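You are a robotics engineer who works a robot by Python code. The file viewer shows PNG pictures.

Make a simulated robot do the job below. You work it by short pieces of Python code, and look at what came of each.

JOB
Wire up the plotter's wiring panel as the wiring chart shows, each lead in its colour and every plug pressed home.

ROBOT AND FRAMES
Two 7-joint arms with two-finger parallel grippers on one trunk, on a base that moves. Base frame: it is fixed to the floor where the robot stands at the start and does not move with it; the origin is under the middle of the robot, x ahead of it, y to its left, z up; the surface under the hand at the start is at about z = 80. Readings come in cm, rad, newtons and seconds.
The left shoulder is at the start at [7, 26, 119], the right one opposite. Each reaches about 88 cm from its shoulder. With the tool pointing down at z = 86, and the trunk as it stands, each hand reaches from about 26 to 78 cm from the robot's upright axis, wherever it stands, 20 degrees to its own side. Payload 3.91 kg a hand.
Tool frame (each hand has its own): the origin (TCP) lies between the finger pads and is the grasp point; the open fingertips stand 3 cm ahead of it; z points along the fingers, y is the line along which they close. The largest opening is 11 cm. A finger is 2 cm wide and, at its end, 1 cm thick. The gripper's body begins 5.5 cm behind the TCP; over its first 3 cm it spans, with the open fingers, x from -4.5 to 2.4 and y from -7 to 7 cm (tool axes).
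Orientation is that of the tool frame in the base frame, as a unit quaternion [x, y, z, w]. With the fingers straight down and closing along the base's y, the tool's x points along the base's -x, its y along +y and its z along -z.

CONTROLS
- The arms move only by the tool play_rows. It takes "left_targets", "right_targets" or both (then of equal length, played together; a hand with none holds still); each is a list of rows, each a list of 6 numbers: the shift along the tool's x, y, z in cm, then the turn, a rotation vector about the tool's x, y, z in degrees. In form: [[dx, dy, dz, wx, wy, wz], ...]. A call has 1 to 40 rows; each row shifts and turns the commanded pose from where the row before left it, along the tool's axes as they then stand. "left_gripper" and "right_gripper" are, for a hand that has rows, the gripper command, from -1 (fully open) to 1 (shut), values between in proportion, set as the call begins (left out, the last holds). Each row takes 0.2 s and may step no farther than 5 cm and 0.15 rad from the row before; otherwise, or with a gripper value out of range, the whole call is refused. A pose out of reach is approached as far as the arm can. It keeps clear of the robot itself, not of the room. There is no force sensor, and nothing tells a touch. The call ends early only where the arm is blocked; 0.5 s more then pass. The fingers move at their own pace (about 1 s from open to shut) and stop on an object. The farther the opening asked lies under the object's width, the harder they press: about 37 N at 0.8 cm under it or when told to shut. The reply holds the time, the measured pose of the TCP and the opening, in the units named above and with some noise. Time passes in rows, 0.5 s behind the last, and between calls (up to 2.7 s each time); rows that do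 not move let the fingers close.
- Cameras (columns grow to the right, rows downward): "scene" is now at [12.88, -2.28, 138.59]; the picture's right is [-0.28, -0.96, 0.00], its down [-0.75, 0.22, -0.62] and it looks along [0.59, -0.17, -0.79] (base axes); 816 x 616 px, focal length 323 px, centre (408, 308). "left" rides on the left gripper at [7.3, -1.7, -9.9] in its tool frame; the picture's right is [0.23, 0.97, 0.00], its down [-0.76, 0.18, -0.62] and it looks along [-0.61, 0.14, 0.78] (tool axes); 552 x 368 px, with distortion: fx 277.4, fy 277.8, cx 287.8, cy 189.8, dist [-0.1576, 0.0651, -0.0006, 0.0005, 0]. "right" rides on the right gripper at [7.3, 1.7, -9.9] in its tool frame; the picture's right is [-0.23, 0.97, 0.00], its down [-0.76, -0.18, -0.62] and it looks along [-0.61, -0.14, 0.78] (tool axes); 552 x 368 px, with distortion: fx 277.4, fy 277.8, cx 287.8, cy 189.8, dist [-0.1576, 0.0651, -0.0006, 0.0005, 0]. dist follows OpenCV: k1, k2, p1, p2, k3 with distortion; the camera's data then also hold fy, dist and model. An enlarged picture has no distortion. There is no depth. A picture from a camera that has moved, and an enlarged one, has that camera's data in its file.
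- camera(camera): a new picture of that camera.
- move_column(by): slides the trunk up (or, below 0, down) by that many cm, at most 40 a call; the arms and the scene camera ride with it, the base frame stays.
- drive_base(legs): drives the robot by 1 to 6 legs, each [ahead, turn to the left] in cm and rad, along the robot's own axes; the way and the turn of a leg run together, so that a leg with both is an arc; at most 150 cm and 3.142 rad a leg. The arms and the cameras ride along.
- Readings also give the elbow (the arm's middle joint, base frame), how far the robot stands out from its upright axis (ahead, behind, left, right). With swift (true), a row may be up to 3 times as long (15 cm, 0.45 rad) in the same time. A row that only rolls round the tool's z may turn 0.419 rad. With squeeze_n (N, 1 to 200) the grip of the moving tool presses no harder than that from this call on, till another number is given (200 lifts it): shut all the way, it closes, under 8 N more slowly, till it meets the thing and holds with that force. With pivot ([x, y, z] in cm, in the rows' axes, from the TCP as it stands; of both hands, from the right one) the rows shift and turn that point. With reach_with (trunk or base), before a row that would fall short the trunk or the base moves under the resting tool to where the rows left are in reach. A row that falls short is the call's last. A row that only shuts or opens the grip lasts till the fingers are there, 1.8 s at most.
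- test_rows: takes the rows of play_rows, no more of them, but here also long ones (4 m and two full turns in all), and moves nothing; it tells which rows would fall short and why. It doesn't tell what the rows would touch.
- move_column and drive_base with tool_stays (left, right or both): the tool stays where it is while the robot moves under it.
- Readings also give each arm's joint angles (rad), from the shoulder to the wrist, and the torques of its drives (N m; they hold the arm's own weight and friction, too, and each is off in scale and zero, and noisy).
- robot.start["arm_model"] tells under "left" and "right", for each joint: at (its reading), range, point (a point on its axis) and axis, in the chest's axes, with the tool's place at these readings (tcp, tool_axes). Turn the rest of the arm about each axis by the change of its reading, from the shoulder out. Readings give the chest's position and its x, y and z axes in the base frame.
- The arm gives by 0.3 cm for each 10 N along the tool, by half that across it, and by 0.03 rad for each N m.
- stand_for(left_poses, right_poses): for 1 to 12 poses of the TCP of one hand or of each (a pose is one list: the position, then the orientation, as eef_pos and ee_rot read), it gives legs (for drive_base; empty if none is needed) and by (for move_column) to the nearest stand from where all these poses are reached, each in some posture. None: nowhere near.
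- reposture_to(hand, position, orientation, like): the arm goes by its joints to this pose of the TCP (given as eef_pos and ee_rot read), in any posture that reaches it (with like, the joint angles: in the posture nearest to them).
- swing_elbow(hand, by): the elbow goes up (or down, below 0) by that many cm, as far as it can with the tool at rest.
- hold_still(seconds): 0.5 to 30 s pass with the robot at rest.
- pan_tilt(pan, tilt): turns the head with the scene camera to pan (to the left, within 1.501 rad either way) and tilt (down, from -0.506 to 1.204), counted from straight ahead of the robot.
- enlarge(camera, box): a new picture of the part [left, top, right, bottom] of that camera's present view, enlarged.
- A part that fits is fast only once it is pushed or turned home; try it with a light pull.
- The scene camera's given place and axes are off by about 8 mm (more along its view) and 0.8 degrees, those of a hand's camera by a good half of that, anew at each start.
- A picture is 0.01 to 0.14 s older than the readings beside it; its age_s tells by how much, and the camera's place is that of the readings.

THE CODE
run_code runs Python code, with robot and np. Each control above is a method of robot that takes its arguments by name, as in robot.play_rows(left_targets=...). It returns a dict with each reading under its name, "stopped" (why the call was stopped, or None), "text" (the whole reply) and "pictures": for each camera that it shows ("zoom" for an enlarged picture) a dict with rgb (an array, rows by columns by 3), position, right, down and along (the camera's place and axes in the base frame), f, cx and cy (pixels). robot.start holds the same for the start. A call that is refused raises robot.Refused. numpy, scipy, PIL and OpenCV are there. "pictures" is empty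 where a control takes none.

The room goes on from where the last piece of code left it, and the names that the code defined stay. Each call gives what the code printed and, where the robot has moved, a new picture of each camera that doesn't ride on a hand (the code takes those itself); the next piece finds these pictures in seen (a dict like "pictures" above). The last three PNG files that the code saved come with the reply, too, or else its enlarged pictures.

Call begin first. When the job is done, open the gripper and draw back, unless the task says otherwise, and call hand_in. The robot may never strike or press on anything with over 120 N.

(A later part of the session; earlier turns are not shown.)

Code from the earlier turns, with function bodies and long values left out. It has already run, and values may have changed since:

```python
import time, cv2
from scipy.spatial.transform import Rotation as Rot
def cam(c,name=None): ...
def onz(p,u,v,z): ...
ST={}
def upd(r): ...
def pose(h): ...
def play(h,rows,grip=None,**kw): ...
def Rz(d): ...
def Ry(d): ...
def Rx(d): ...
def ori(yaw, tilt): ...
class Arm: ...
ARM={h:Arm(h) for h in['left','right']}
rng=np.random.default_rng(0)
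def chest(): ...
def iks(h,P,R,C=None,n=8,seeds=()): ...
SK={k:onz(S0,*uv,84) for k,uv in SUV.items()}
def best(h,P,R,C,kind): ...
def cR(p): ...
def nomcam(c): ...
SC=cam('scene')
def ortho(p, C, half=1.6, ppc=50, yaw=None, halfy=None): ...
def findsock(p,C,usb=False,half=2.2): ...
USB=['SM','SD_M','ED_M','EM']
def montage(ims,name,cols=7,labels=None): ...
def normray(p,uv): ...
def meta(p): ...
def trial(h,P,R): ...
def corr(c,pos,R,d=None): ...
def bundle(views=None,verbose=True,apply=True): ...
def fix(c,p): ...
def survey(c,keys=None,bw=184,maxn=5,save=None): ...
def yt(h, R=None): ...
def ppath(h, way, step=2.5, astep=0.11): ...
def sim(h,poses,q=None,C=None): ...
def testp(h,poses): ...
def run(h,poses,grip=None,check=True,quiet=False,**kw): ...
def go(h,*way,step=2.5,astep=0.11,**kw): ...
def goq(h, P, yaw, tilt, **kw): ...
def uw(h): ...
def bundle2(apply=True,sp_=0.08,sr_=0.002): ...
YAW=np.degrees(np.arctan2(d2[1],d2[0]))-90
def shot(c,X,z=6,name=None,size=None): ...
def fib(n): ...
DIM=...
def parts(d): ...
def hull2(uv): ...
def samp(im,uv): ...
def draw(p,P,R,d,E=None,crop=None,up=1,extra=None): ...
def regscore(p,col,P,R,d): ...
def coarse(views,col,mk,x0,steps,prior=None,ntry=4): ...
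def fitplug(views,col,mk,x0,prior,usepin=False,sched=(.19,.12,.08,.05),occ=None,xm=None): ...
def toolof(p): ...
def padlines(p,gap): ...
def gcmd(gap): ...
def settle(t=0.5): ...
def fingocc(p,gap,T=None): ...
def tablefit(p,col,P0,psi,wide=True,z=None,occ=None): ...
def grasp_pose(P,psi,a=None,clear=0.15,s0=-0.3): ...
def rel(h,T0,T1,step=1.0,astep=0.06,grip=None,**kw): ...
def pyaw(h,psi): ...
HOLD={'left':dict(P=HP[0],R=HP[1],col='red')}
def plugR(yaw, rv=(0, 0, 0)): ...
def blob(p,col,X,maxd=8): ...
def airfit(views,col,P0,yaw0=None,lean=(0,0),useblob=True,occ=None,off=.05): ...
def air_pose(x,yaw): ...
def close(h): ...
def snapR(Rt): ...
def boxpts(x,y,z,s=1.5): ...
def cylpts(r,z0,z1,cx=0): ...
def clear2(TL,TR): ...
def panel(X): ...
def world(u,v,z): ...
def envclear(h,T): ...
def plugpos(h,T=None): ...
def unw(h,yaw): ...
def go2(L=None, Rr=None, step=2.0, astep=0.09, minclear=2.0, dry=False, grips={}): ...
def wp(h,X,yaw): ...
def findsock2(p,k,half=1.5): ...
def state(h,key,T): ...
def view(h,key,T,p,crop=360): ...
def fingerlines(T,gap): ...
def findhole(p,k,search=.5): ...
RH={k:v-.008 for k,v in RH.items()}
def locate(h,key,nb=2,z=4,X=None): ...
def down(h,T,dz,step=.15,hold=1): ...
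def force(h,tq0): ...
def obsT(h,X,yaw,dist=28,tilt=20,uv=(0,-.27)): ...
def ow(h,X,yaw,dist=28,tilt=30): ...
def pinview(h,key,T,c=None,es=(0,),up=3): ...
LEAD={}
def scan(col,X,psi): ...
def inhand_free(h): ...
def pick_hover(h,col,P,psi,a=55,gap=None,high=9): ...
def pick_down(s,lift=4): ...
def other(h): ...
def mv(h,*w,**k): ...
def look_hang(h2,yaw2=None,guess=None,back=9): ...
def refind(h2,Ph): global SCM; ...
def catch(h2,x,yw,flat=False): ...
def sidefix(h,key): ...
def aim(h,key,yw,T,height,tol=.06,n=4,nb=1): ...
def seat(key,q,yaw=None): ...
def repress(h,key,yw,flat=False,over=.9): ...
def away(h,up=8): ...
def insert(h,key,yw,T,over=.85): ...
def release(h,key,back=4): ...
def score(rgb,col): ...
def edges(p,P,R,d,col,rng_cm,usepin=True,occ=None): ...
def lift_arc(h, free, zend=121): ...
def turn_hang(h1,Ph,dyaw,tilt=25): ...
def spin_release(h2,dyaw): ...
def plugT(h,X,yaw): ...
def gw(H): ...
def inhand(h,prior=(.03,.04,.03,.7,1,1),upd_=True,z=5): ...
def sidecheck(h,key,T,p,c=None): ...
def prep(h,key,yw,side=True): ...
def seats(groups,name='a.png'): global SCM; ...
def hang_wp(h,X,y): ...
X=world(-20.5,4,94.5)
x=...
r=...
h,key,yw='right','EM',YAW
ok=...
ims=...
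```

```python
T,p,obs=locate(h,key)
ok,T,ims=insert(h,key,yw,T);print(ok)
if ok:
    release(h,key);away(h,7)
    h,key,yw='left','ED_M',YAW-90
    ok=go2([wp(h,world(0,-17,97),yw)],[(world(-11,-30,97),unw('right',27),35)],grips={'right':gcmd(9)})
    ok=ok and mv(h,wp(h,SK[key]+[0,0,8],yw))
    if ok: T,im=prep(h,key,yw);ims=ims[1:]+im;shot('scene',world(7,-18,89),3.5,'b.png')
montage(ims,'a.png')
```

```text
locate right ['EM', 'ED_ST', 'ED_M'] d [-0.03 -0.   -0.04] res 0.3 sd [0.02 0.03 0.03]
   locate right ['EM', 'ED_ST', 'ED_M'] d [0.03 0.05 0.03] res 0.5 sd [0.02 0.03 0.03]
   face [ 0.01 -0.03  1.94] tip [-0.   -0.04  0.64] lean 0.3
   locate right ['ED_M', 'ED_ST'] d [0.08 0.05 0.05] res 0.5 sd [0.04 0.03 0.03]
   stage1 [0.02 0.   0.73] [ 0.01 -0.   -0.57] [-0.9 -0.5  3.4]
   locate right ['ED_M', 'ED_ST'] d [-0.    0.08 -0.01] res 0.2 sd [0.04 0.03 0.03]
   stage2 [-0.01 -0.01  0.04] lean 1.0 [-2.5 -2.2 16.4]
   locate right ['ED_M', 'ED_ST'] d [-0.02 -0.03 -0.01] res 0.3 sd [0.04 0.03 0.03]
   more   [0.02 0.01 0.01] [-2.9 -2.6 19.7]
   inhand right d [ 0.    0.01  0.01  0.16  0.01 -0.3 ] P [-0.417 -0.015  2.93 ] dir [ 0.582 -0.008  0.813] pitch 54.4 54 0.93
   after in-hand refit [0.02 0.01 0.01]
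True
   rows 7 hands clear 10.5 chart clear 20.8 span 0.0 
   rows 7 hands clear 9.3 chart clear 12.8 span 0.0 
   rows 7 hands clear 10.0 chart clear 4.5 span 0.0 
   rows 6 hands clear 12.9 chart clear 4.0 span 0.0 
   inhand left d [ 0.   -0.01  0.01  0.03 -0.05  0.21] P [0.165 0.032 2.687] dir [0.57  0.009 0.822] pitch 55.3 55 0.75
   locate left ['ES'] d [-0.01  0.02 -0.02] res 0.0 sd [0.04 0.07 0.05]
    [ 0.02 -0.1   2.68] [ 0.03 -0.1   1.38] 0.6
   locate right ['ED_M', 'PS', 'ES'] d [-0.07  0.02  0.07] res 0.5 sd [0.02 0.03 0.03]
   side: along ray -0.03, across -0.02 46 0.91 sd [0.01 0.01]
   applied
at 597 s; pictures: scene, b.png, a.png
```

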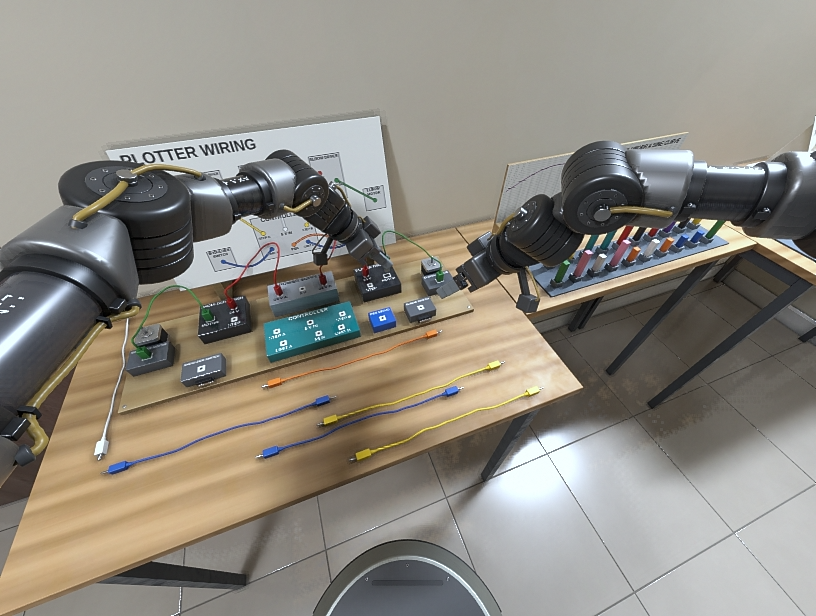

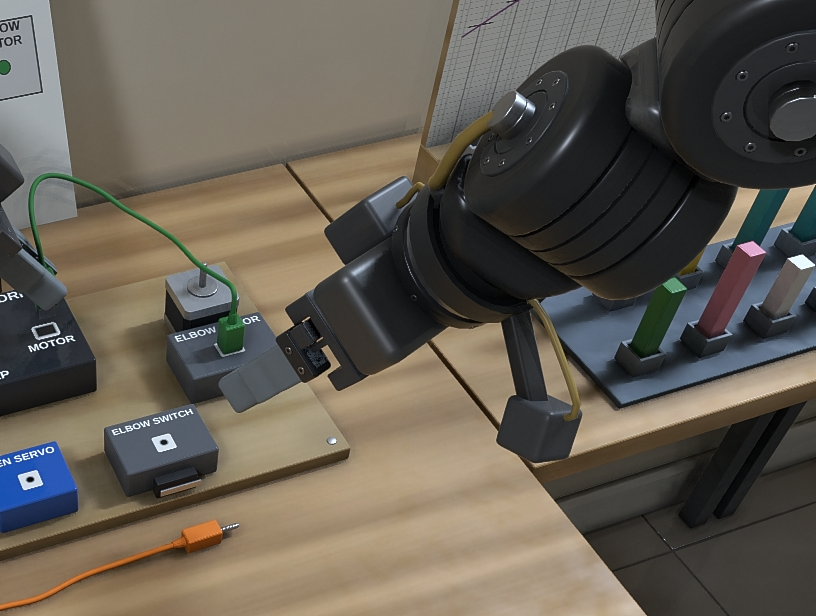

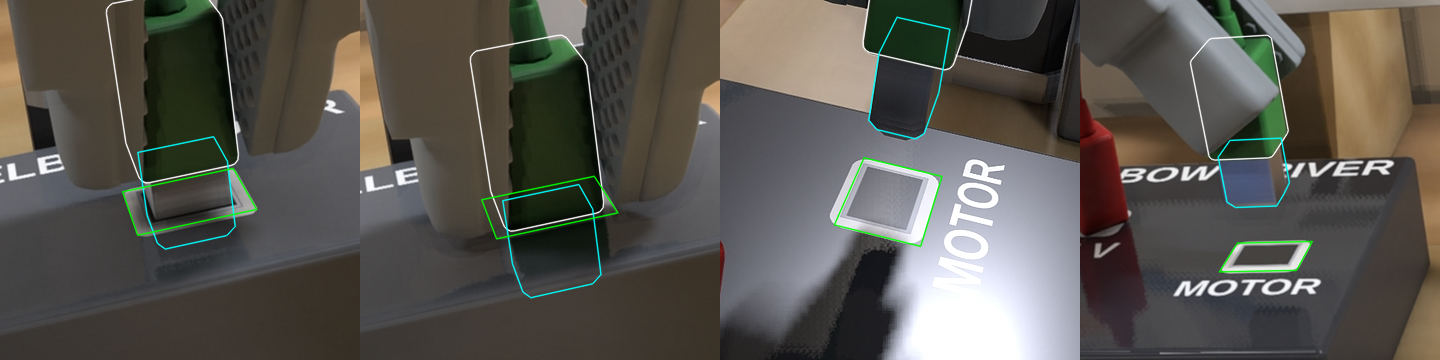

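```python
def findhole(p,k,search=.4):
    C=SK[k]+[0,0,.04];ppc=60;im,w=ortho(p,C,1.5,ppc);g=cv2.GaussianBlur(im.astype(np.float32).mean(2),(0,0),1.2);n=g.shape[0];c0=(n-1)/2
    bad=cv2.dilate(((im[...,0]>250)&(im[...,1]<5)).astype(np.uint8),np.ones((5,5)))>0
    yy,xx=np.mgrid[-45:46,-57:58]/ppc
    if k in USB:
        t=np.maximum(np.abs(xx)-.65,np.abs(yy)-.45);inn=t<-.05;out=(t>.07)&(t<.2)
        S=[(x,s*.45,0,s) for x in np.linspace(-.55,.55,16) for s in(-1,1)]+[(s*.65,y,s,0) for y in np.linspace(-.33,.33,12) for s in(-1,1)]
    else:
        t=np.hypot(xx,yy)-RH[k];inn=t<-.04;out=(t>.1)&(np.maximum(abs(xx),abs(yy))<.55)
        S=[(RH[k]*np.cos(a),RH[k]*np.sin(a),np.cos(a),np.sin(a)) for a in np.linspace(0,2*np.pi,48,endpoint=False)]
    ker=(out/out.sum()-inn/inn.sum()).astype(np.float32);f=cv2.filter2D(np.log(g+15),-1,ker);m=int(search*ppc);a=int(c0)-m
    sub=f[a:a+2*m+2,a:a+2*m+2];j=np.unravel_index(sub.argmax(),sub.shape);c=np.array([a+j[1],a+j[0]],float)
    if sub.max()<.2 or bad[int(c[1])-20:int(c[1])+21,int(c[0])-20:int(c[0])+21].any(): return None
    S=np.array(S);N=S[:,2:];ts=np.arange(-7,7.1,.5)
    ex=np.abs(N) if k in USB else np.ones((len(S),1));dr=np.zeros(ex.shape[1])
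    for it in range(3):
        X=c+S[:,:2]*ppc+N*(ex@dr)[:,None];G=(X[:,None]+N[:,None]*ts[None,:,None]).astype(np.float32)
        v=cv2.remap(g,G[...,0],G[...,1],cv2.INTER_LINEAR);gr=v[:,3:]-v[:,:-3];tt=(ts[3:]+ts[:-3])/2
        i=np.clip(gr.argmax(1),1,gr.shape[1]-2);r_=np.arange(len(i));A,B,Cc=gr[r_,i-1],gr[r_,i],gr[r_,i+1]
        e=tt[i]+.25*np.clip((A-Cc)/(A-2*B+Cc-1e-6),-2,2);M=np.c_[N,ex];wt=np.ones(len(e))
        for rep in range(6):
            z=np.linalg.lstsq(M*wt[:,None],e*wt,rcond=None)[0];rs=e-M@z;wt=1/np.sqrt(1+(rs/.7)**2)
        c+=z[:2];dr+=z[2:]
    inl=(np.abs(rs)<1.3).mean()
    if inl<(.7 if sub.max()>.45 else .8) or np.abs(dr).max()>4.5: return None
    return w(*c),dr/ppc,inl
T,p,obs=locate(h,key,nb=3);print(findhole(p,key),SK[key])
if key in obs:
    ok,T,ims=insert(h,key,yw,T);print(ok)
    T,p,obs=locate(h,key);e,im,info=sidecheck(h,key,T,p);montage(ims+[im],'a.png')
```

```text
locate left ['ED_M', 'ES'] d [-0.06 -0.09 -0.08] res 0.3 sd [0.03 0.02 0.03]
(array([ 80.033, -34.641,  84.412]), array([0.003, 0.004]), np.float64(1.0)) [ 80.03  -34.643  84.372]
   locate left ['ED_M'] d [-0.13 -0.04  0.02] res 0.2 sd [0.03 0.07 0.05]
   face [-0.05 -0.08  2.01] tip [-0.04 -0.08  0.71] lean 0.3
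   locate left ['ED_M'] d [-0.13 -0.04  0.02] res 0.2 sd [0.03 0.07 0.05]
   face [-0.05 -0.09  2.01] tip [-0.05 -0.09  0.71] lean 0.3
   locate left ['ED_M'] d [-0.13  0.01 -0.05] res 0.1 sd [0.03 0.07 0.05]
   face [-0.    0.07  2.08] tip [0.   0.07 0.78] lean 0.2
   locate left ['ED_M'] d [-0.13  0.01 -0.05] res 0.1 sd [0.03 0.07 0.05]
   face [0.01 0.06 2.04] tip [0.02 0.07 0.74] lean 0.2
   locate left ['ED_M', 'ES'] d [-0.07 -0.15 -0.04] res 0.3 sd [0.03 0.02 0.03]
   stage1 [ 0.   -0.15  0.81] [ 0.   -0.15 -0.49] [ 0.2 -2.6  2.9]
   locate left ['ED_ST', 'ES'] d [-0.19 -0.15 -0.02] res 0.4 sd [0.02 0.03 0.03]
   stage2 [ 0.03 -0.08 -0.05] lean 0.4 [ 1.7 -5.8  9.1]
   locate left ['ED_ST', 'ES'] d [-0.17 -0.12  0.01] res 0.4 sd [0.02 0.03 0.03]
   more   [ 0.05 -0.06 -0.03] [ 0.3 -5.  12.4]
   inhand left d [ 0.   -0.01  0.01  0.06 -0.03  0.22] P [0.173 0.022 2.659] dir [0.571 0.013 0.821] pitch 55.2 53 0.79
   after in-hand refit [ 0.05 -0.06 -0.03]
True
   locate left ['ES'] d [-0.07  0.03 -0.  ] res 0.1 sd [0.04 0.07 0.04]
   locate right ['PS', 'ES'] d [-0.13  0.04  0.01] res 0.3 sd [0.04 0.03 0.04]
   side: along ray 0.06, across -0.07 53 0.91 sd [0.01 0.01]
at 609 s; pictures: scene, a.png
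```

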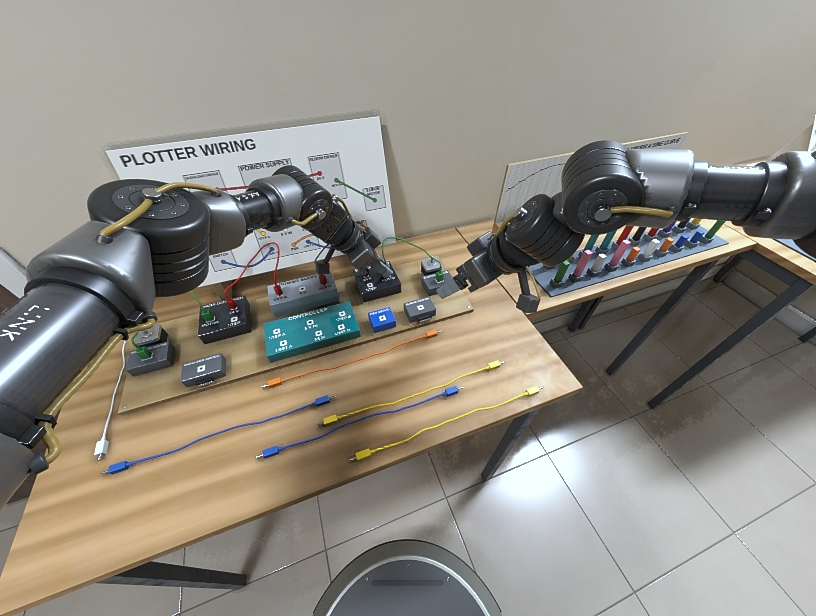

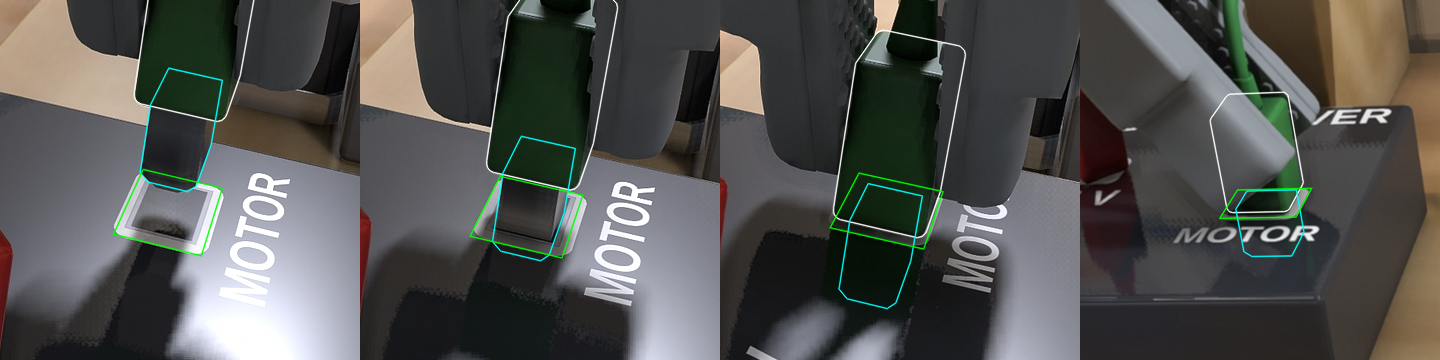

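```python
release(h,key);P,R=pose(h)
ok=mv(h,(P+Rz(YAW)@[-1,1,5],uw(h),35),(world(-8,-10,104),uw(h),30))
ok=ok and go2([(world(-14,18,108),-120,5)],[(world(-26,-44,108),-290,10)]);settle()
seats([['ED_24','ED_M','EM'],['P_A','P_B']])
Pw,psw=LEAD['w']['ends'][0]
for hd in(-14,6.2):
    C=(chest()[0],Rz(hd))
    for P,ps,a in[(Pw,psw,30),(Pw,psw,38),(world(18,43,80.6),0,30),(world(18,43,80.6),0,55)]:
        G,R=grasp_pose(P,ps,a);print(hd,a,[(round(m,2),pts[3].round().tolist()) for m,q,pts in iks('left',G,R,C,n=0,seeds=[[1.3,.4,-1.8,1.2,-.5,-1,-1]])])
```

```text
rows 16 hands clear 11.2 chart clear 4.0 span 0.0 
   rows 17 hands clear 12.1 chart clear 21.3 span 0.0 
   locate scene ['C_SB', 'C_LB', 'ED_ST', 'PS', 'ES'] d [-0.04  0.    0.  ] res 0.6 sd [0.04 0.06 0.05]
  seat ED_24 gap 0.055 yaw 52 side -0.04 80 0.97
  seat ED_M gap 0.034 yaw 6 side 0.01 91 1.0
  seat EM gap 0.051 yaw 3 side -0.00 91 1.0
   locate scene ['SD_ST', 'P_5', 'C_SA', 'C_5', 'C_SB', 'C_LA', 'C_PEN', 'C_LB', 'ED_ST'] d [-0.03 -0.01  0.01] res 0.9 sd [0.04 0.04 0.04]
  seat P_A gap 0.044 yaw 41 side -0.03 82 0.91
  seat P_B gap 0.023 yaw -40 side -0.01 81 0.99
-14 30 [(0.7, [50.0, 25.0, 113.0])]
-14 38 [(0.87, [48.0, 28.0, 112.0])]
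-14 30 [(0.75, [47.0, 29.0, 114.0])]
-14 55 [(0.94, [41.0, 33.0, 112.0])]
6.2 30 []
6.2 38 [(0.28, [47.0, 16.0, 110.0])]
6.2 30 [(0.1, [46.0, 18.0, 110.0])]
6.2 55 [(0.89, [38.0, 30.0, 108.0])]
at 621 s; pictures: scene, a.png
```

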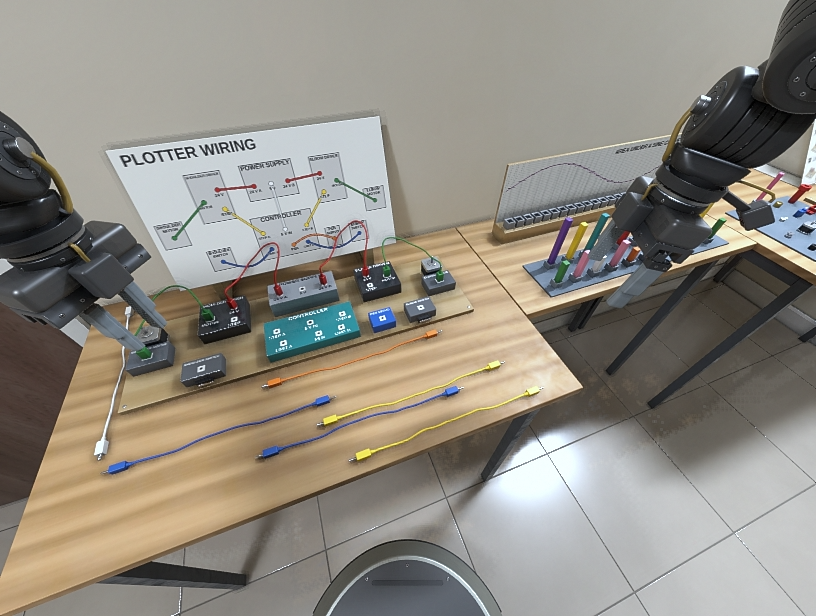

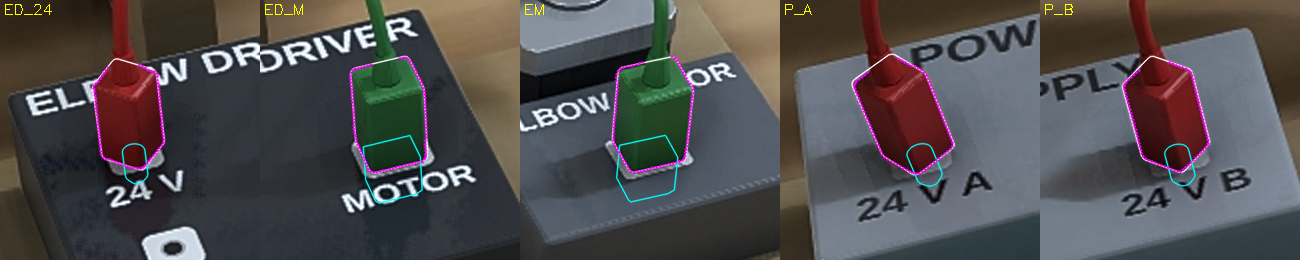

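```python
s0=fix('scene',SC);print(panel(onz(s0,241,252,80)),panel(onz(s0,124,472,80)),panel(onz(s0,570,249,80)))
ok=mv('left',(world(-4,40,108),-165,-25))
s=pick_hover('left','white',Pw,psw,a=38,high=11)
q=shot('left',s['P'],2.2);montage([s['ims'][0],q['rgb']],'a.png')
```

```text
[25.299 46.713 -3.77 ] [-31.836  46.916  -3.77 ] [ 25.471 -46.38   -3.77 ]
   rows 15 hands clear 52.9 chart clear 24.4 span 0.0 left hand would fall short: row 12, 13, 14, 15 (row 12: joint 3, 5 at its end (1 is at the shoulder); short by 1.1 cm and 0.035 rad; another posture of the arm reaches the last pose; with reach_with the robot looks for a place from which the rows are in reach)
NOT RUN
   rows 24 hands clear 52.8 chart clear 6.5 span 0.0 
   rows 8 hands clear 79.3 chart clear 99.0 span 0.0 
   hover fit [86.77  25.821 80.6  ] 8.5 80 1.0
at 628 s; pictures: scene, a.png
```

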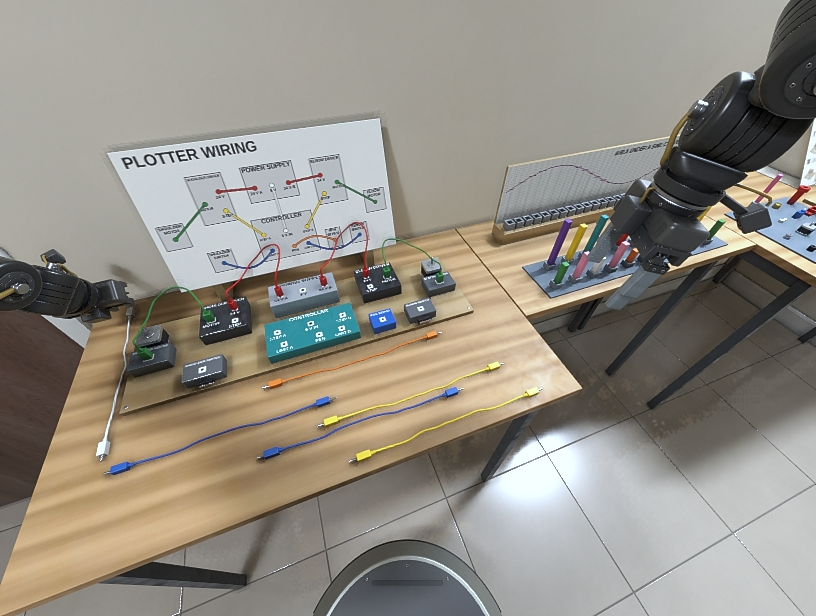

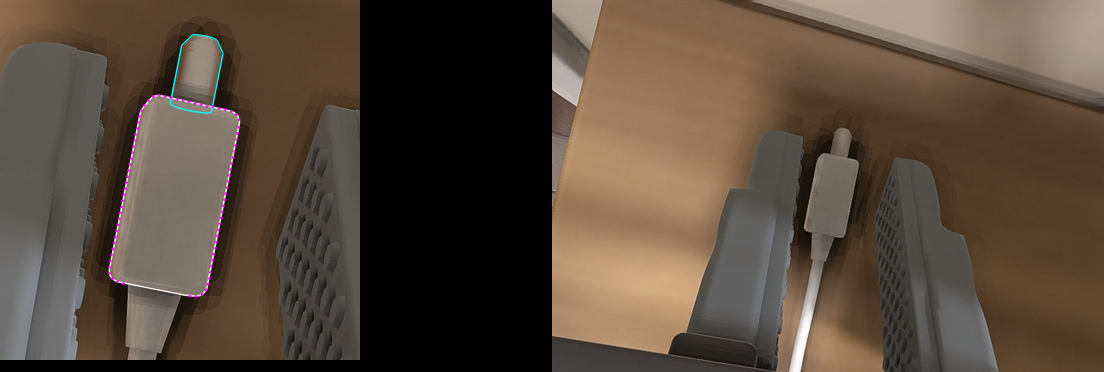

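```python
def shift(s,Pn,psn,lift=1.5):
    h=s['h'];ims=pick_down(s,lift=lift);G,R=grasp_pose(Pn,psn,s['a'],.15);y=pyaw(h,psn)
    if not mv(h,(G+[0,0,lift],y,-s['a']),step=1.2): return None
    settle();T=toolof(fix(h,cam(h)));rel(h,T,(G,R),step=.5);settle()
    play(h,[[0]*6]*3,grip=gcmd(2.4));settle();HOLD[h]=None
    P,R=pose(h);mv(h,(P+[0,0,3],uw(h),-s['a']));settle();return ims
Pn=world(18.5,42.8,80.6)
ims=shift(s,Pn,0)
s=pick_hover('left','white',Pn,0,high=4)
q=shot('left',s['P'],2.2);montage([s['ims'][0],q['rgb']],'a.png');print(panel(s['P']))
G,R=grasp_pose(s['P'],s['psi']);print(panel(np.array([[-4.5,y,z] for y in(-5.5,5.5) for z in(-5.5,-10)])@R.T+G))
```

```text
fit [86.663 25.935 80.6  ] 8.4 80 1.0 off [ 0.1  -0.16  0.47] reading z off 0.51
   fit [86.633 25.899 80.6  ] 8.7 54 1.0 off [-0.04  0.07  0.15] reading z off 0.12
   again off [ 0.08 -0.04 -0.08]
gap 1.09
   inhand left d [-0.03 -0.11  0.01  0.05 -0.    0.08] P [-0.483 -0.113  2.677] dir [0.788 0.001 0.615] pitch 38.0 30 0.83
   size-based minus prior depth -0.13 -> [-0.449 -0.119  2.625]
   rows 6 hands clear 80.4 chart clear 99.0 span 0.0 
   rows 2 hands clear 84.0 chart clear 99.0 span 0.0 
   rows 6 hands clear 83.4 chart clear 99.0 span 0.0 
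   rows 2 hands clear 83.4 chart clear 99.0 span 0.0 
   hover fit [83.864 28.947 80.6  ] 5.8 55 1.0
[18.455 42.894 -3.17 ]
[[ 9.226 48.461 -1.612]
 [ 5.54  48.488  0.969]
 [ 9.145 37.462 -1.612]
 [ 5.459 37.489  0.969]]
at 647 s; pictures: scene, a.png
```

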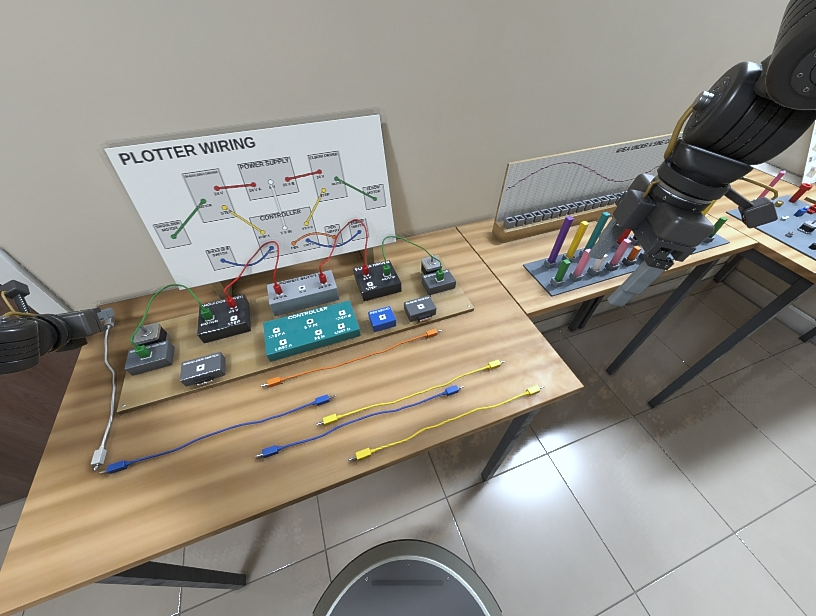

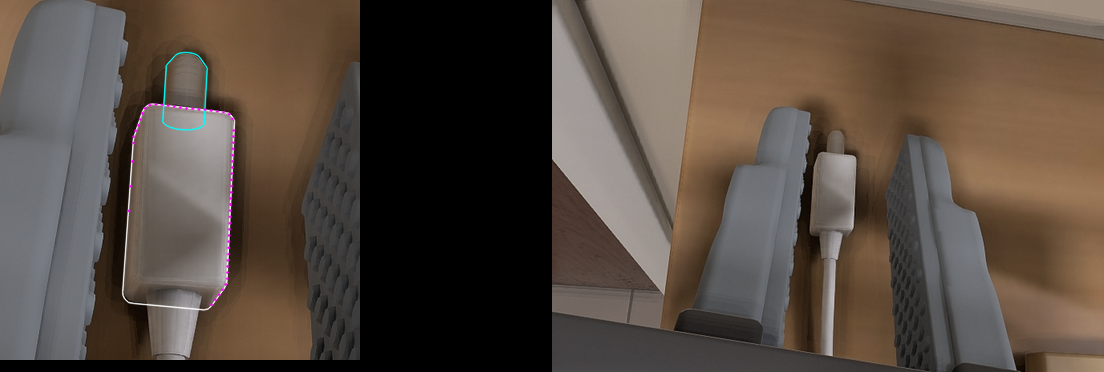

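```python
_inhand_free=inhand_free
inhand_free=lambda h: inhand(h,upd_=False,z=6)[0]
ims=pick_down(s);inhand_free=_inhand_free
print(HOLD['left']['P'])
H=HOLD['left'];p=shot('left',plugpos('left'),6);T=toolof(p)
montage(ims[1:]+[draw(p,T[0]+T[1]@H['P'],T[1]@H['R'],DIM['barrel'],crop=360),p['rgb'][6:366,96:456]],'a.png')
```

```text
fit [83.809 28.904 80.6  ] 5.5 48 1.0 off [-0.05  0.1   0.74] reading z off 0.90
   fit [83.893 29.031 80.6  ] 5.7 53 1.0 off [0.02 0.01 0.05] reading z off 0.00
gap 1.06
   inhand left d [-0.   -0.   -0.04  0.06 -0.05  0.21] P [-0.448 -0.005  3.002] dir [0.576 0.004 0.817] pitch 54.8 45 0.67
[-0.48   0.     2.981]
at 655 s; pictures: scene, a.png
```

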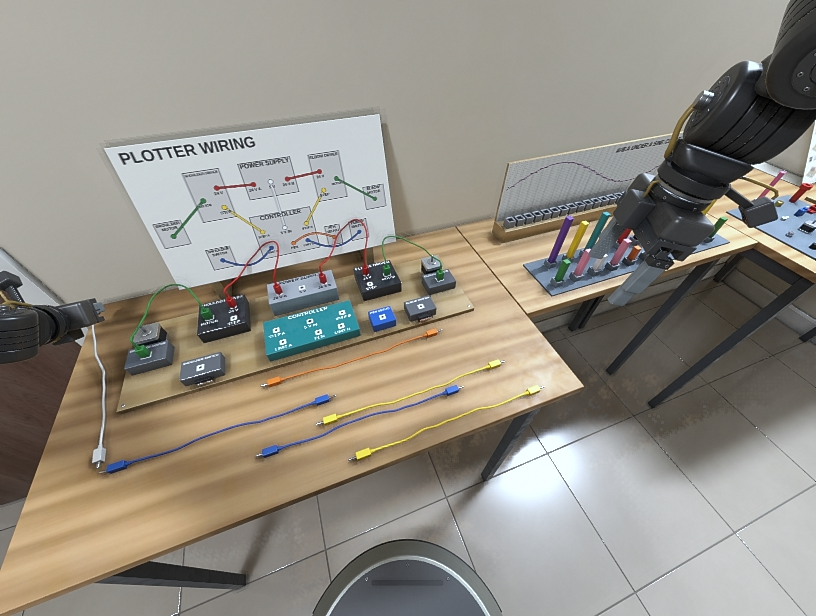

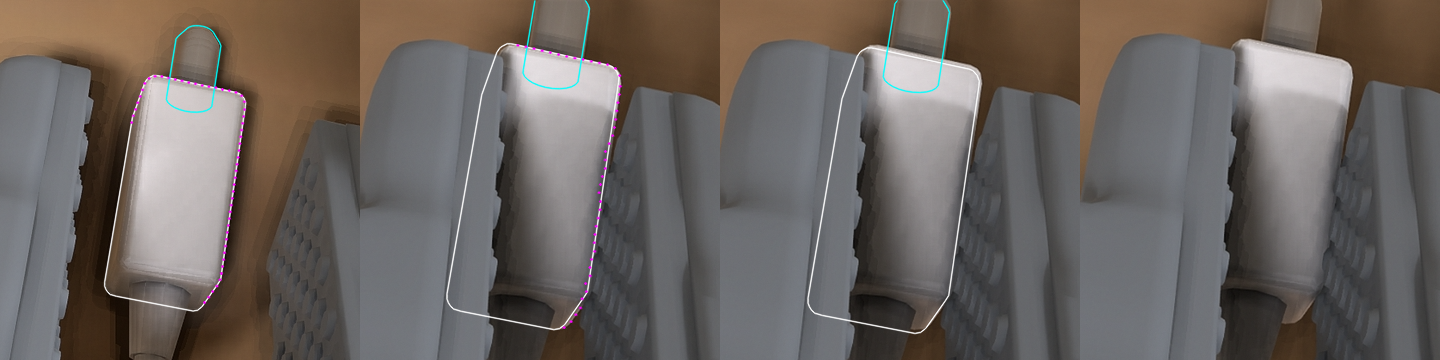

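```python
inhand('left',z=6)
_inhand=inhand
def inhand(h,prior=(.03,.04,.03,.7,1,1),upd_=True,z=5,force=False):
    return _inhand(h,prior,upd_ and (force or HOLD[h]['col']!='white'),z)
u=uw('left');print(u)
ok=go2([(world(10,43,99),u,-55),(world(-2,42,111),u,-50),(world(-6,40,121),u+10,-45)],None)
settle(1)
```

```text
inhand left d [-0.   -0.01 -0.04  0.05 -0.04  0.17] P [-0.449 -0.008  3.002] dir [0.576 0.003 0.817] pitch 54.8 45 0.64
-174.4659202303484
   rows 28 hands clear 71.7 chart clear 99.0 span 0.0
at 664 s; pictures: scene, 1147_zoom.png
```

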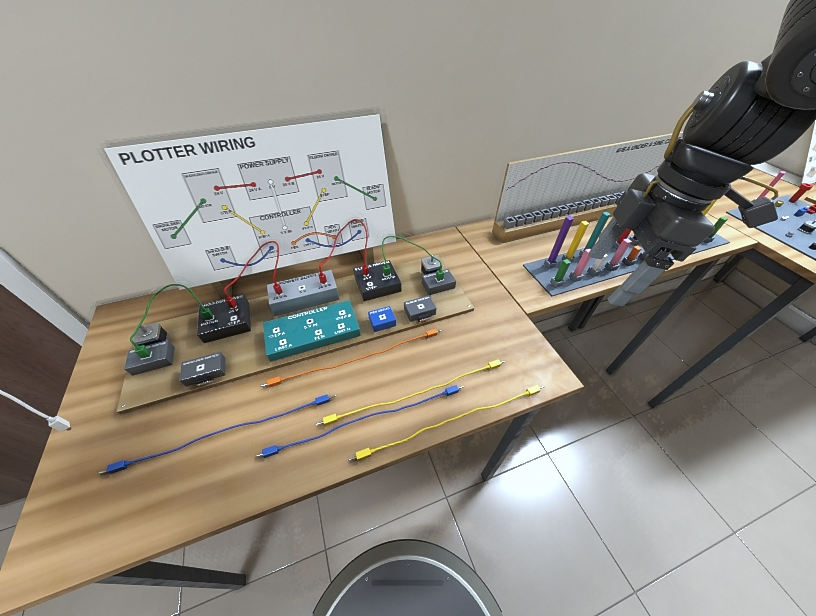

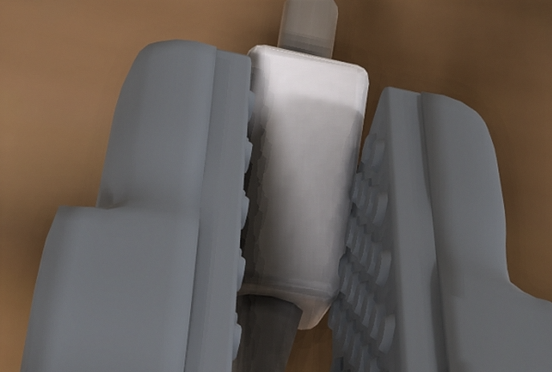

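```python
upd(robot.drive_base(legs=[[0,0.354]]));settle(1);print(ST['robot x, y, heading'],panel(plugpos('left')),uw('left'))
X=world(-18,0,94)
ok=mv('left',(world(-17,22,121),-115,0),hang_wp('left',X,-60))
r=ok and look_hang('right',guess=X,yaw2=85)
if r: x,ims=r;montage(ims,'a.png')
```

```text
[7.42, -21.35, 0.112] [-21.808  58.244  34.522] -144.23953497084167
   rows 35 hands clear 27.0 chart clear 35.7 span 0.0 left hand would fall short: row 15, 16, 17, 18, 19 (row 15: joint 2, 5 at its end (1 is at the shoulder); short by 0.7 cm and 0.017 rad; another posture of the arm reaches the last pose; with reach_with the robot looks for a place from which the rows are in reach)
NOT RUN
at 669 s; pictures: scene
```

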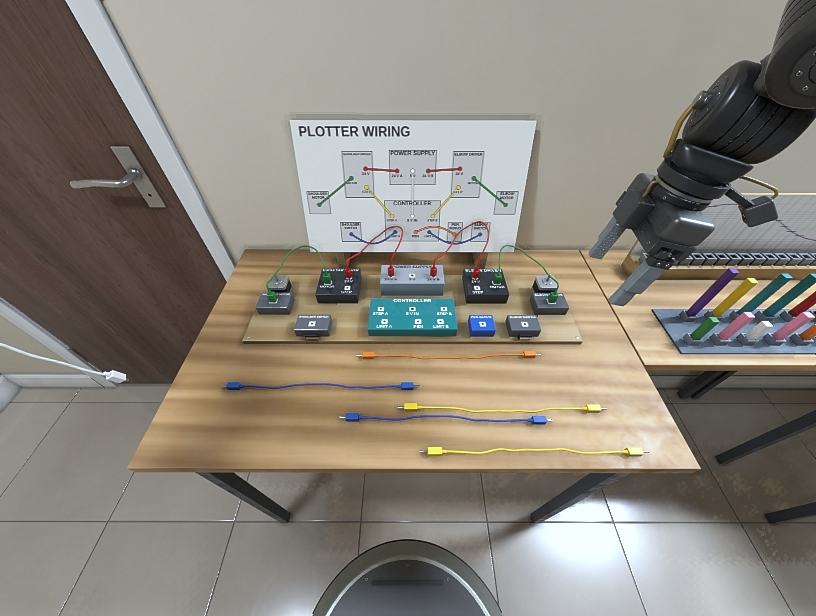

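```python
print(ST['left_joint angles'],ST['left_elbow'])
for W in([(world(-20,45,121),-144,0),(world(-17,22,121),-100,20)],[(world(-18,40,121),-190,-25),(world(-17,15,121),-170,-10)],[(world(-17,50,121),-130,10),(world(-15,22,121),-80,30)]):
    if mv('left',*W,hang_wp('left',X,-60),dry=True) is False: pass
```

```text
[0.367, 2.101, 0.038, 2.272, -1.251, -0.08, -0.349] [3.99, 37.1, 138.2]
   rows 36 hands clear 27.0 chart clear 35.3 span 0.0 left hand would fall short: row 34, 35, 36 (row 34: joint 2 at its end (1 is at the shoulder); short by 0.9 cm and 0.035 rad; another posture of the arm reaches the last pose; with reach_with the robot looks for a place from which the rows are in reach)
   rows 53 hands clear 27.0 chart clear 38.5 span 0.0 left hand would fall short: row 12, 13, 14, 15, 16, 17, 18, 19, 20, 21, 22, 23, 24, 25, 26, 27 (row 12: joint 2, 5 at its end (1 is at the shoulder); short by 1.9 cm and 0.035 rad; another posture of the arm reaches the last pose; with reach_with the robot looks for a place from which the rows are in reach)
   rows 42 hands clear 27.0 chart clear 33.2 span 0.0 left hand would fall short: row 20, 21 (row 20: joint 2 at its end (1 is at the shoulder); short by 0.4 cm and 0.0 rad; another posture of the arm reaches the last pose; with reach_with the robot looks for a place from which the rows are in reach)
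at 673 s; pictures: scene
```

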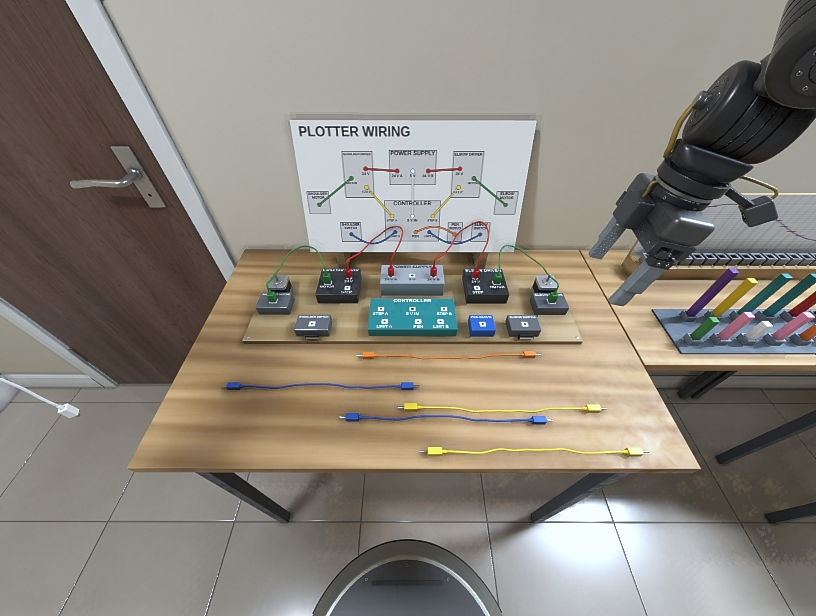

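```python
Pt,Rt=world(-20,48,122),ori(-135,-10)
o=iks('left',Pt,Rt,n=0,seeds=[[2.2,.8,-1.8,2,-1,.3,.3]]);print(o[0][0],o[0][1])
q0=np.array(ST['left_joint angles']);q1=o[0][1];Cp,CR=chest()
for s_ in np.linspace(0,1,6):
    p_,r_,pts,_=ARM['left'].fk(q0+(q1-q0)*s_);print(panel(CR@p_+Cp)[:2].round(),(CR@p_+Cp)[2].round(),(CR@r_)[:,2].round(2),(CR@pts[3]+Cp).round())
```

```text
Traceback (most recent call last):
  File "code87", line 3, in <module>
    o=iks('left',Pt,Rt,n=0,seeds=[[2.2,.8,-1.8,2,-1,.3,.3]]);print(o[0][0],o[0][1])
                                                                   ~^^^
IndexError: list index out of range
at 673 s; pictures: none, as the robot has not moved
```

```python
q0=np.array(ST['left_joint angles']);Cp,CR=chest()
for Pt,y,t in[(world(-20,42,122),-135,10),(world(-20,40,122),-100,20),(world(-20,36,122),-170,-15),(world(-20,44,122),-90,25)]:
    o=iks('left',Pt,ori(y,t),n=6,seeds=[[2.2,.8,-1.8,2,-1,.3,.3]]);o=[x for x in o if x[1][1]<1.4 and x[1][2]<-1];print(y,t,[(round(x[0],2),x[1].round(2)) for x in o[:1]])
    if o:
        q1=o[0][1]
        print([np.r_[panel(CR@p_+Cp)[:2],(CR@p_+Cp)[2]].round().tolist() for p_ in[ARM['left'].fk(q0+(q1-q0)*s_)[0] for s_ in np.linspace(0,1,6)]])
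```

```text
-135 10 []
-100 20 [(0.04, array([ 2.72,  0.81, -2.45,  1.71, -1.43,  1.02,  0.39]))]
[[-23.0, 57.0, 121.0], [-25.0, 57.0, 111.0], [-22.0, 49.0, 106.0], [-19.0, 40.0, 107.0], [-18.0, 37.0, 112.0], [-20.0, 40.0, 122.0]]
-170 -15 [(0.1, array([ 2.78,  0.81, -2.21,  2.12, -1.36,  0.57, -0.35]))]
[[-23.0, 57.0, 121.0], [-24.0, 56.0, 113.0], [-20.0, 47.0, 109.0], [-18.0, 38.0, 111.0], [-18.0, 33.0, 115.0], [-20.0, 36.0, 122.0]]
-90 25 [(0.0, array([ 2.76,  0.89, -2.53,  1.62, -1.47,  1.05,  0.4 ]))]
[[-23.0, 57.0, 121.0], [-26.0, 58.0, 111.0], [-23.0, 51.0, 105.0], [-20.0, 43.0, 106.0], [-18.0, 41.0, 112.0], [-20.0, 44.0, 122.0]]
at 673 s; pictures: none, as the robot has not moved
```

```python
upd(robot.move_column(by=15));print(ST['chest position'],pose('left')[0])
Pt,y,t=world(-17,32,133),-165,-15
o=iks('left',Pt,ori(y,t),n=4,seeds=[[2.5,.8,-2,2,-1.2,.5,-.3]]);o=[x for x in o if x[1][1]<1.4 and x[1][2]<-1];print(o[0][0],o[0][1])
try:
    r=upd(robot.reposture_to(hand='left',position=[float(a) for a in Pt],orientation=[float(a) for a in Rot.from_matrix(ori(y,t)).as_quat()],like=[float(a) for a in o[0][1]]))
    print(ST['left_joint angles'],pose('left')[0],ST['left_finger_gap'])
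except robot.Refused as e: print('refused',e)
```

```text
[7.72, -21.47, 133.91] [ 40.92  39.07 135.6 ]
0.20111038889271682 [ 2.632  0.704 -2.178  2.131 -1.265  0.464 -0.119]
refused it found no way there; nothing moved
at 677 s; pictures: scene
```

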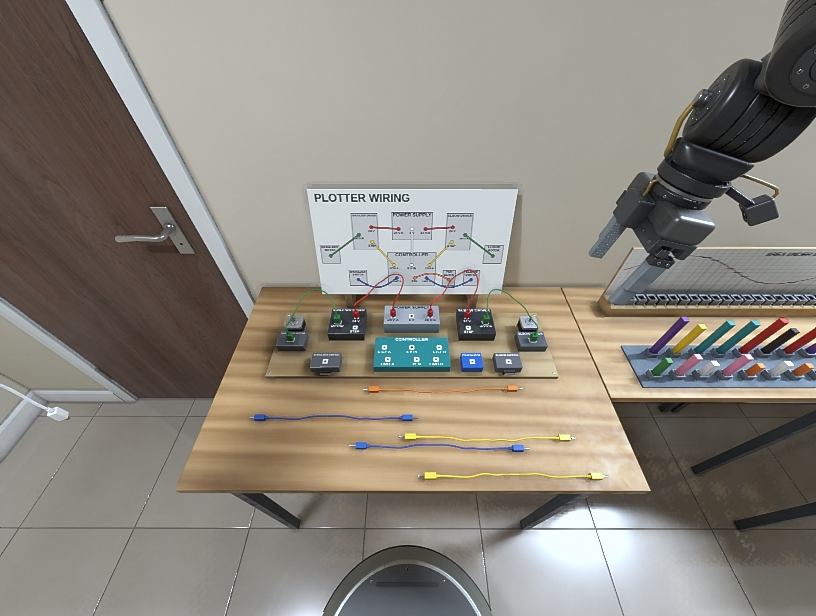

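```python
q0=np.array(ST['left_joint angles']);Cp,CR=chest();cands=[]
for u_ in(-20,-12):
  for v_ in(36,46,54):
    for z_ in(120,124):
      for y,t in[(-165,-20),(-150,-35),(-180,-40),(-130,0)]:
        Pt=world(u_,v_,z_);o=iks('left',Pt,ori(y,t),n=0,seeds=[[2.0,.8,-1.8,2,-1.0,.3,-.3]]);o=[x for x in o if x[1][1]<1.3 and x[1][2]<-.8]
        if o:
            q1=o[0][1];zs=[(CR@ARM['left'].fk(q0+(q1-q0)*s_)[0]+Cp)[2] for s_ in np.linspace(0,1,9)]
            cands.append((round(z_-min(zs),1),round(o[0][0],2),u_,v_,z_,y,t,q1.round(2)))
cands=[c for c in cands if c[0]<3 and c[1]>.3];cands.sort(key=lambda c:-c[4]-c[1])
for c in cands[:6]: print(c)
c=cands[0];Pt=world(*c[2:5])
try:
    r=upd(robot.reposture_to(hand='left',position=[float(a) for a in Pt],orientation=[float(a) for a in Rot.from_matrix(ori(c[5],c[6])).as_quat()],like=[float(a) for a in c[7]]))
    print(ST['left_joint angles'],pose('left')[0],ST['left_finger_gap'])
except robot.Refused as e: print('refused',e)
```

```text
Traceback (most recent call last):
  File "code90", line 13, in <module>
    c=cands[0];Pt=world(*c[2:5])
      ~~~~~^^^
IndexError: list index out of range
at 677 s; pictures: none, as the robot has not moved
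```

```python
print(q0,pose('left')[0],yt('left'))
res=[]
for k in range(400):
    q1=np.array([rng.uniform(1.3,2.3),rng.uniform(.7,1.3),rng.uniform(-2,-.9),rng.uniform(1.7,2.3),rng.uniform(-1.2,-.3),rng.uniform(-.5,.5),rng.uniform(-.8,.3)])
    F=[ARM['left'].fk(q0+(q1-q0)*s_) for s_ in np.linspace(0,1,9)];Ps=np.array([CR@f[0]+Cp for f in F]);R1=CR@F[-1][1]
    if Ps[-1,2]-Ps[:,2].min()<2.5 and Ps[:,2].min()>118 and R1[2,2]<-.6 and abs(R1[2,1])<.35 and panel(Ps[-1])[0]>-32: res.append((Ps[-1],R1,q1,Ps[:,2].min()))
for P_,R_,q1,zm in res[:8]: print(panel(P_)[:2].round(),P_[2].round(),round(zm),np.round(yt('left',R_)),round(R_[2,1],2),q1.round(2))
```

```text
[ 0.367  2.103  0.04   2.269 -1.25  -0.077 -0.353] [ 40.92  39.07 135.6 ] (np.float64(-144.23953497084167), np.float64(-45.39239425027997))
[-1. 38.] 121.0 119 [-174.  -42.] 0.32 [ 1.96  1.08 -1.88  1.85 -0.84 -0.13 -0.69]
[-8. 30.] 122.0 120 [-179.  -39.] 0.27 [ 1.9   1.03 -1.64  2.18 -1.11 -0.22 -0.42]
at 677 s; pictures: none, as the robot has not moved
```

```python
P_,R_,q1,zm=res[1]
try:
    r=upd(robot.reposture_to(hand='left',position=[float(a) for a in P_],orientation=[float(a) for a in Rot.from_matrix(R_).as_quat()],like=[float(a) for a in q1]))
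    print(ST['left_joint angles'],pose('left')[0],ST['left_finger_gap'],uw('left'),yt('left'))
except robot.Refused as e: print('refused',e)
```

```text
refused it found no way there; nothing moved
at 678 s; pictures: scene
```

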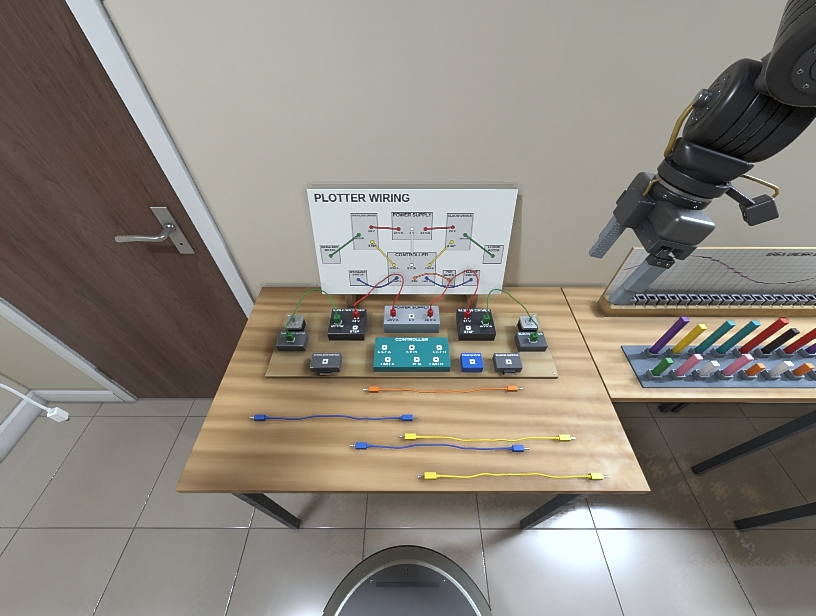

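```python
def toq(h,q1,dry=False):
    Cp,CR=chest();q0=np.array(ST[h+'_joint angles']);F=[ARM[h].fk(q0+(np.array(q1)-q0)*s_) for s_ in np.linspace(0,1,5)]
    print('path',[np.r_[panel(CR@f[0]+Cp)[:2],(CR@f[0]+Cp)[2]].round().tolist() for f in F],'z',(CR@F[-1][1])[:,2].round(2))
    if dry: return
    try:
        upd(robot.reposture_to(hand=h,position=[float(a) for a in CR@F[-1][0]+Cp],orientation=[float(a) for a in Rot.from_matrix(CR@F[-1][1]).as_quat()],like=[float(a) for a in q1]))
        print('now',ST[h+'_joint angles'],pose(h)[0]);return True
    except robot.Refused as e: print('refused',e);return False
for q in([.75,1.57,0,2.27,-1.25,-.08,-.35],[.6,1.57,0,2.27,-1.25,-.08,-.35],[1.0,1.57,-.4,2.27,-1.25,-.08,-.35]): toq('left',q,True)
```

```text
path [[-23.0, 57.0, 136.0], [-22.0, 56.0, 135.0], [-20.0, 54.0, 135.0], [-18.0, 51.0, 135.0], [-16.0, 48.0, 136.0]] z [ 0.87 -0.05 -0.49]
path [[-23.0, 57.0, 136.0], [-22.0, 56.0, 134.0], [-20.0, 54.0, 132.0], [-18.0, 51.0, 131.0], [-17.0, 48.0, 130.0]] z [ 0.79 -0.05 -0.62]
path [[-23.0, 57.0, 136.0], [-23.0, 57.0, 133.0], [-21.0, 55.0, 131.0], [-19.0, 52.0, 130.0], [-17.0, 48.0, 130.0]] z [ 0.79 -0.05 -0.62]
at 678 s; pictures: none, as the robot has not moved
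```

```python
ok=toq('left',[.6,1.57,0,2.27,-1.25,-.08,-.35])
if ok:
    q=np.array(ST['left_joint angles']);d=1.9-q[0];ok=toq('left',[1.9,1.5,q[2]-d,*q[3:]])
if ok:
    ok=toq('left',[2.1,1.1,-1.6,2.2,-1.1,0,-.35])
print(uw('left'),yt('left'),ST['left_finger_gap'])
```

```text
path [[-23.0, 57.0, 136.0], [-22.0, 56.0, 134.0], [-20.0, 54.0, 132.0], [-18.0, 51.0, 131.0], [-17.0, 48.0, 130.0]] z [ 0.79 -0.05 -0.62]
now [0.524, 1.702, -0.073, 2.265, -1.047, -0.072, -0.353] [ 48.48  30.51 130.07]
path [[-16.0, 48.0, 130.0], [-16.0, 48.0, 129.0], [-16.0, 46.0, 128.0], [-15.0, 44.0, 128.0], [-14.0, 42.0, 128.0]] z [ 0.77 -0.22 -0.6 ]
now [1.508, 1.499, -1.061, 2.267, -1.059, -0.093, -0.37] [ 51.61  25.1  128.37]
path [[-14.0, 43.0, 128.0], [-13.0, 39.0, 129.0], [-11.0, 35.0, 130.0], [-11.0, 32.0, 131.0], [-10.0, 30.0, 133.0]] z [ 0.65 -0.32 -0.69]
now [2.032, 1.1, -1.51, 2.197, -1.143, -0.009, -0.353] [ 56.54  12.73 132.57]
-181.96987359163575 (np.float64(178.03012640836425), np.float64(-44.18046300652983)) 1.06
at 684 s; pictures: scene
```

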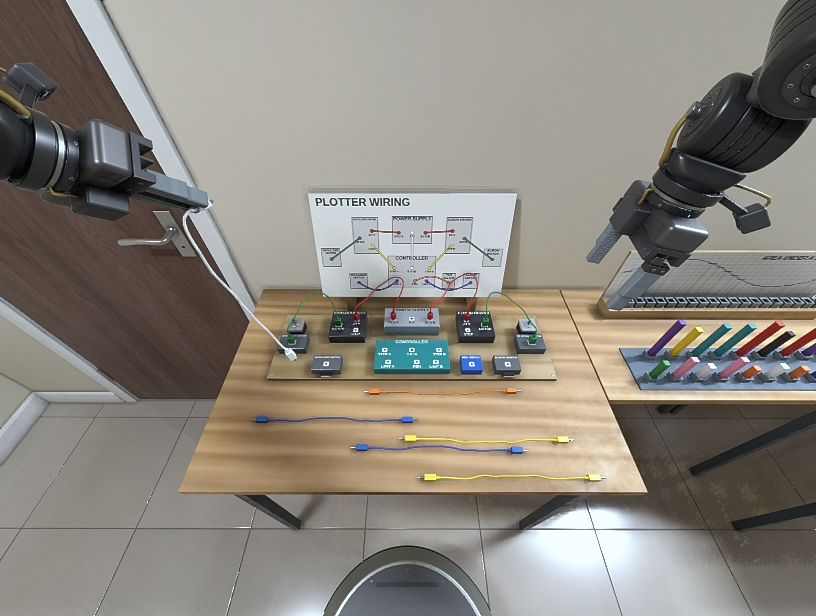

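```python
X=world(-18,0,94)
ok=mv('left',(world(-15,14,135),-165,-15),hang_wp('left',X+[0,0,15],-60))
if ok:
    upd(robot.move_column(by=-15));settle(1);print(ST['chest position'],ST['left_joint angles'])
    r=look_hang('right',guess=X,yaw2=85)
    if r: x,ims=r;montage(ims,'a.png')
```

```text
rows 39 hands clear 26.9 chart clear 99.0 span 0.0 
[7.72, -21.46, 119.94] [2.199, 0.52, -1.473, 2.173, -1.042, 0.304, 2.351]
   rows 14 hands clear 18.8 chart clear 26.3 span 0.0 
no blob [None, array([403.738, 333.541])]
at 704 s; pictures: scene, a.png
```

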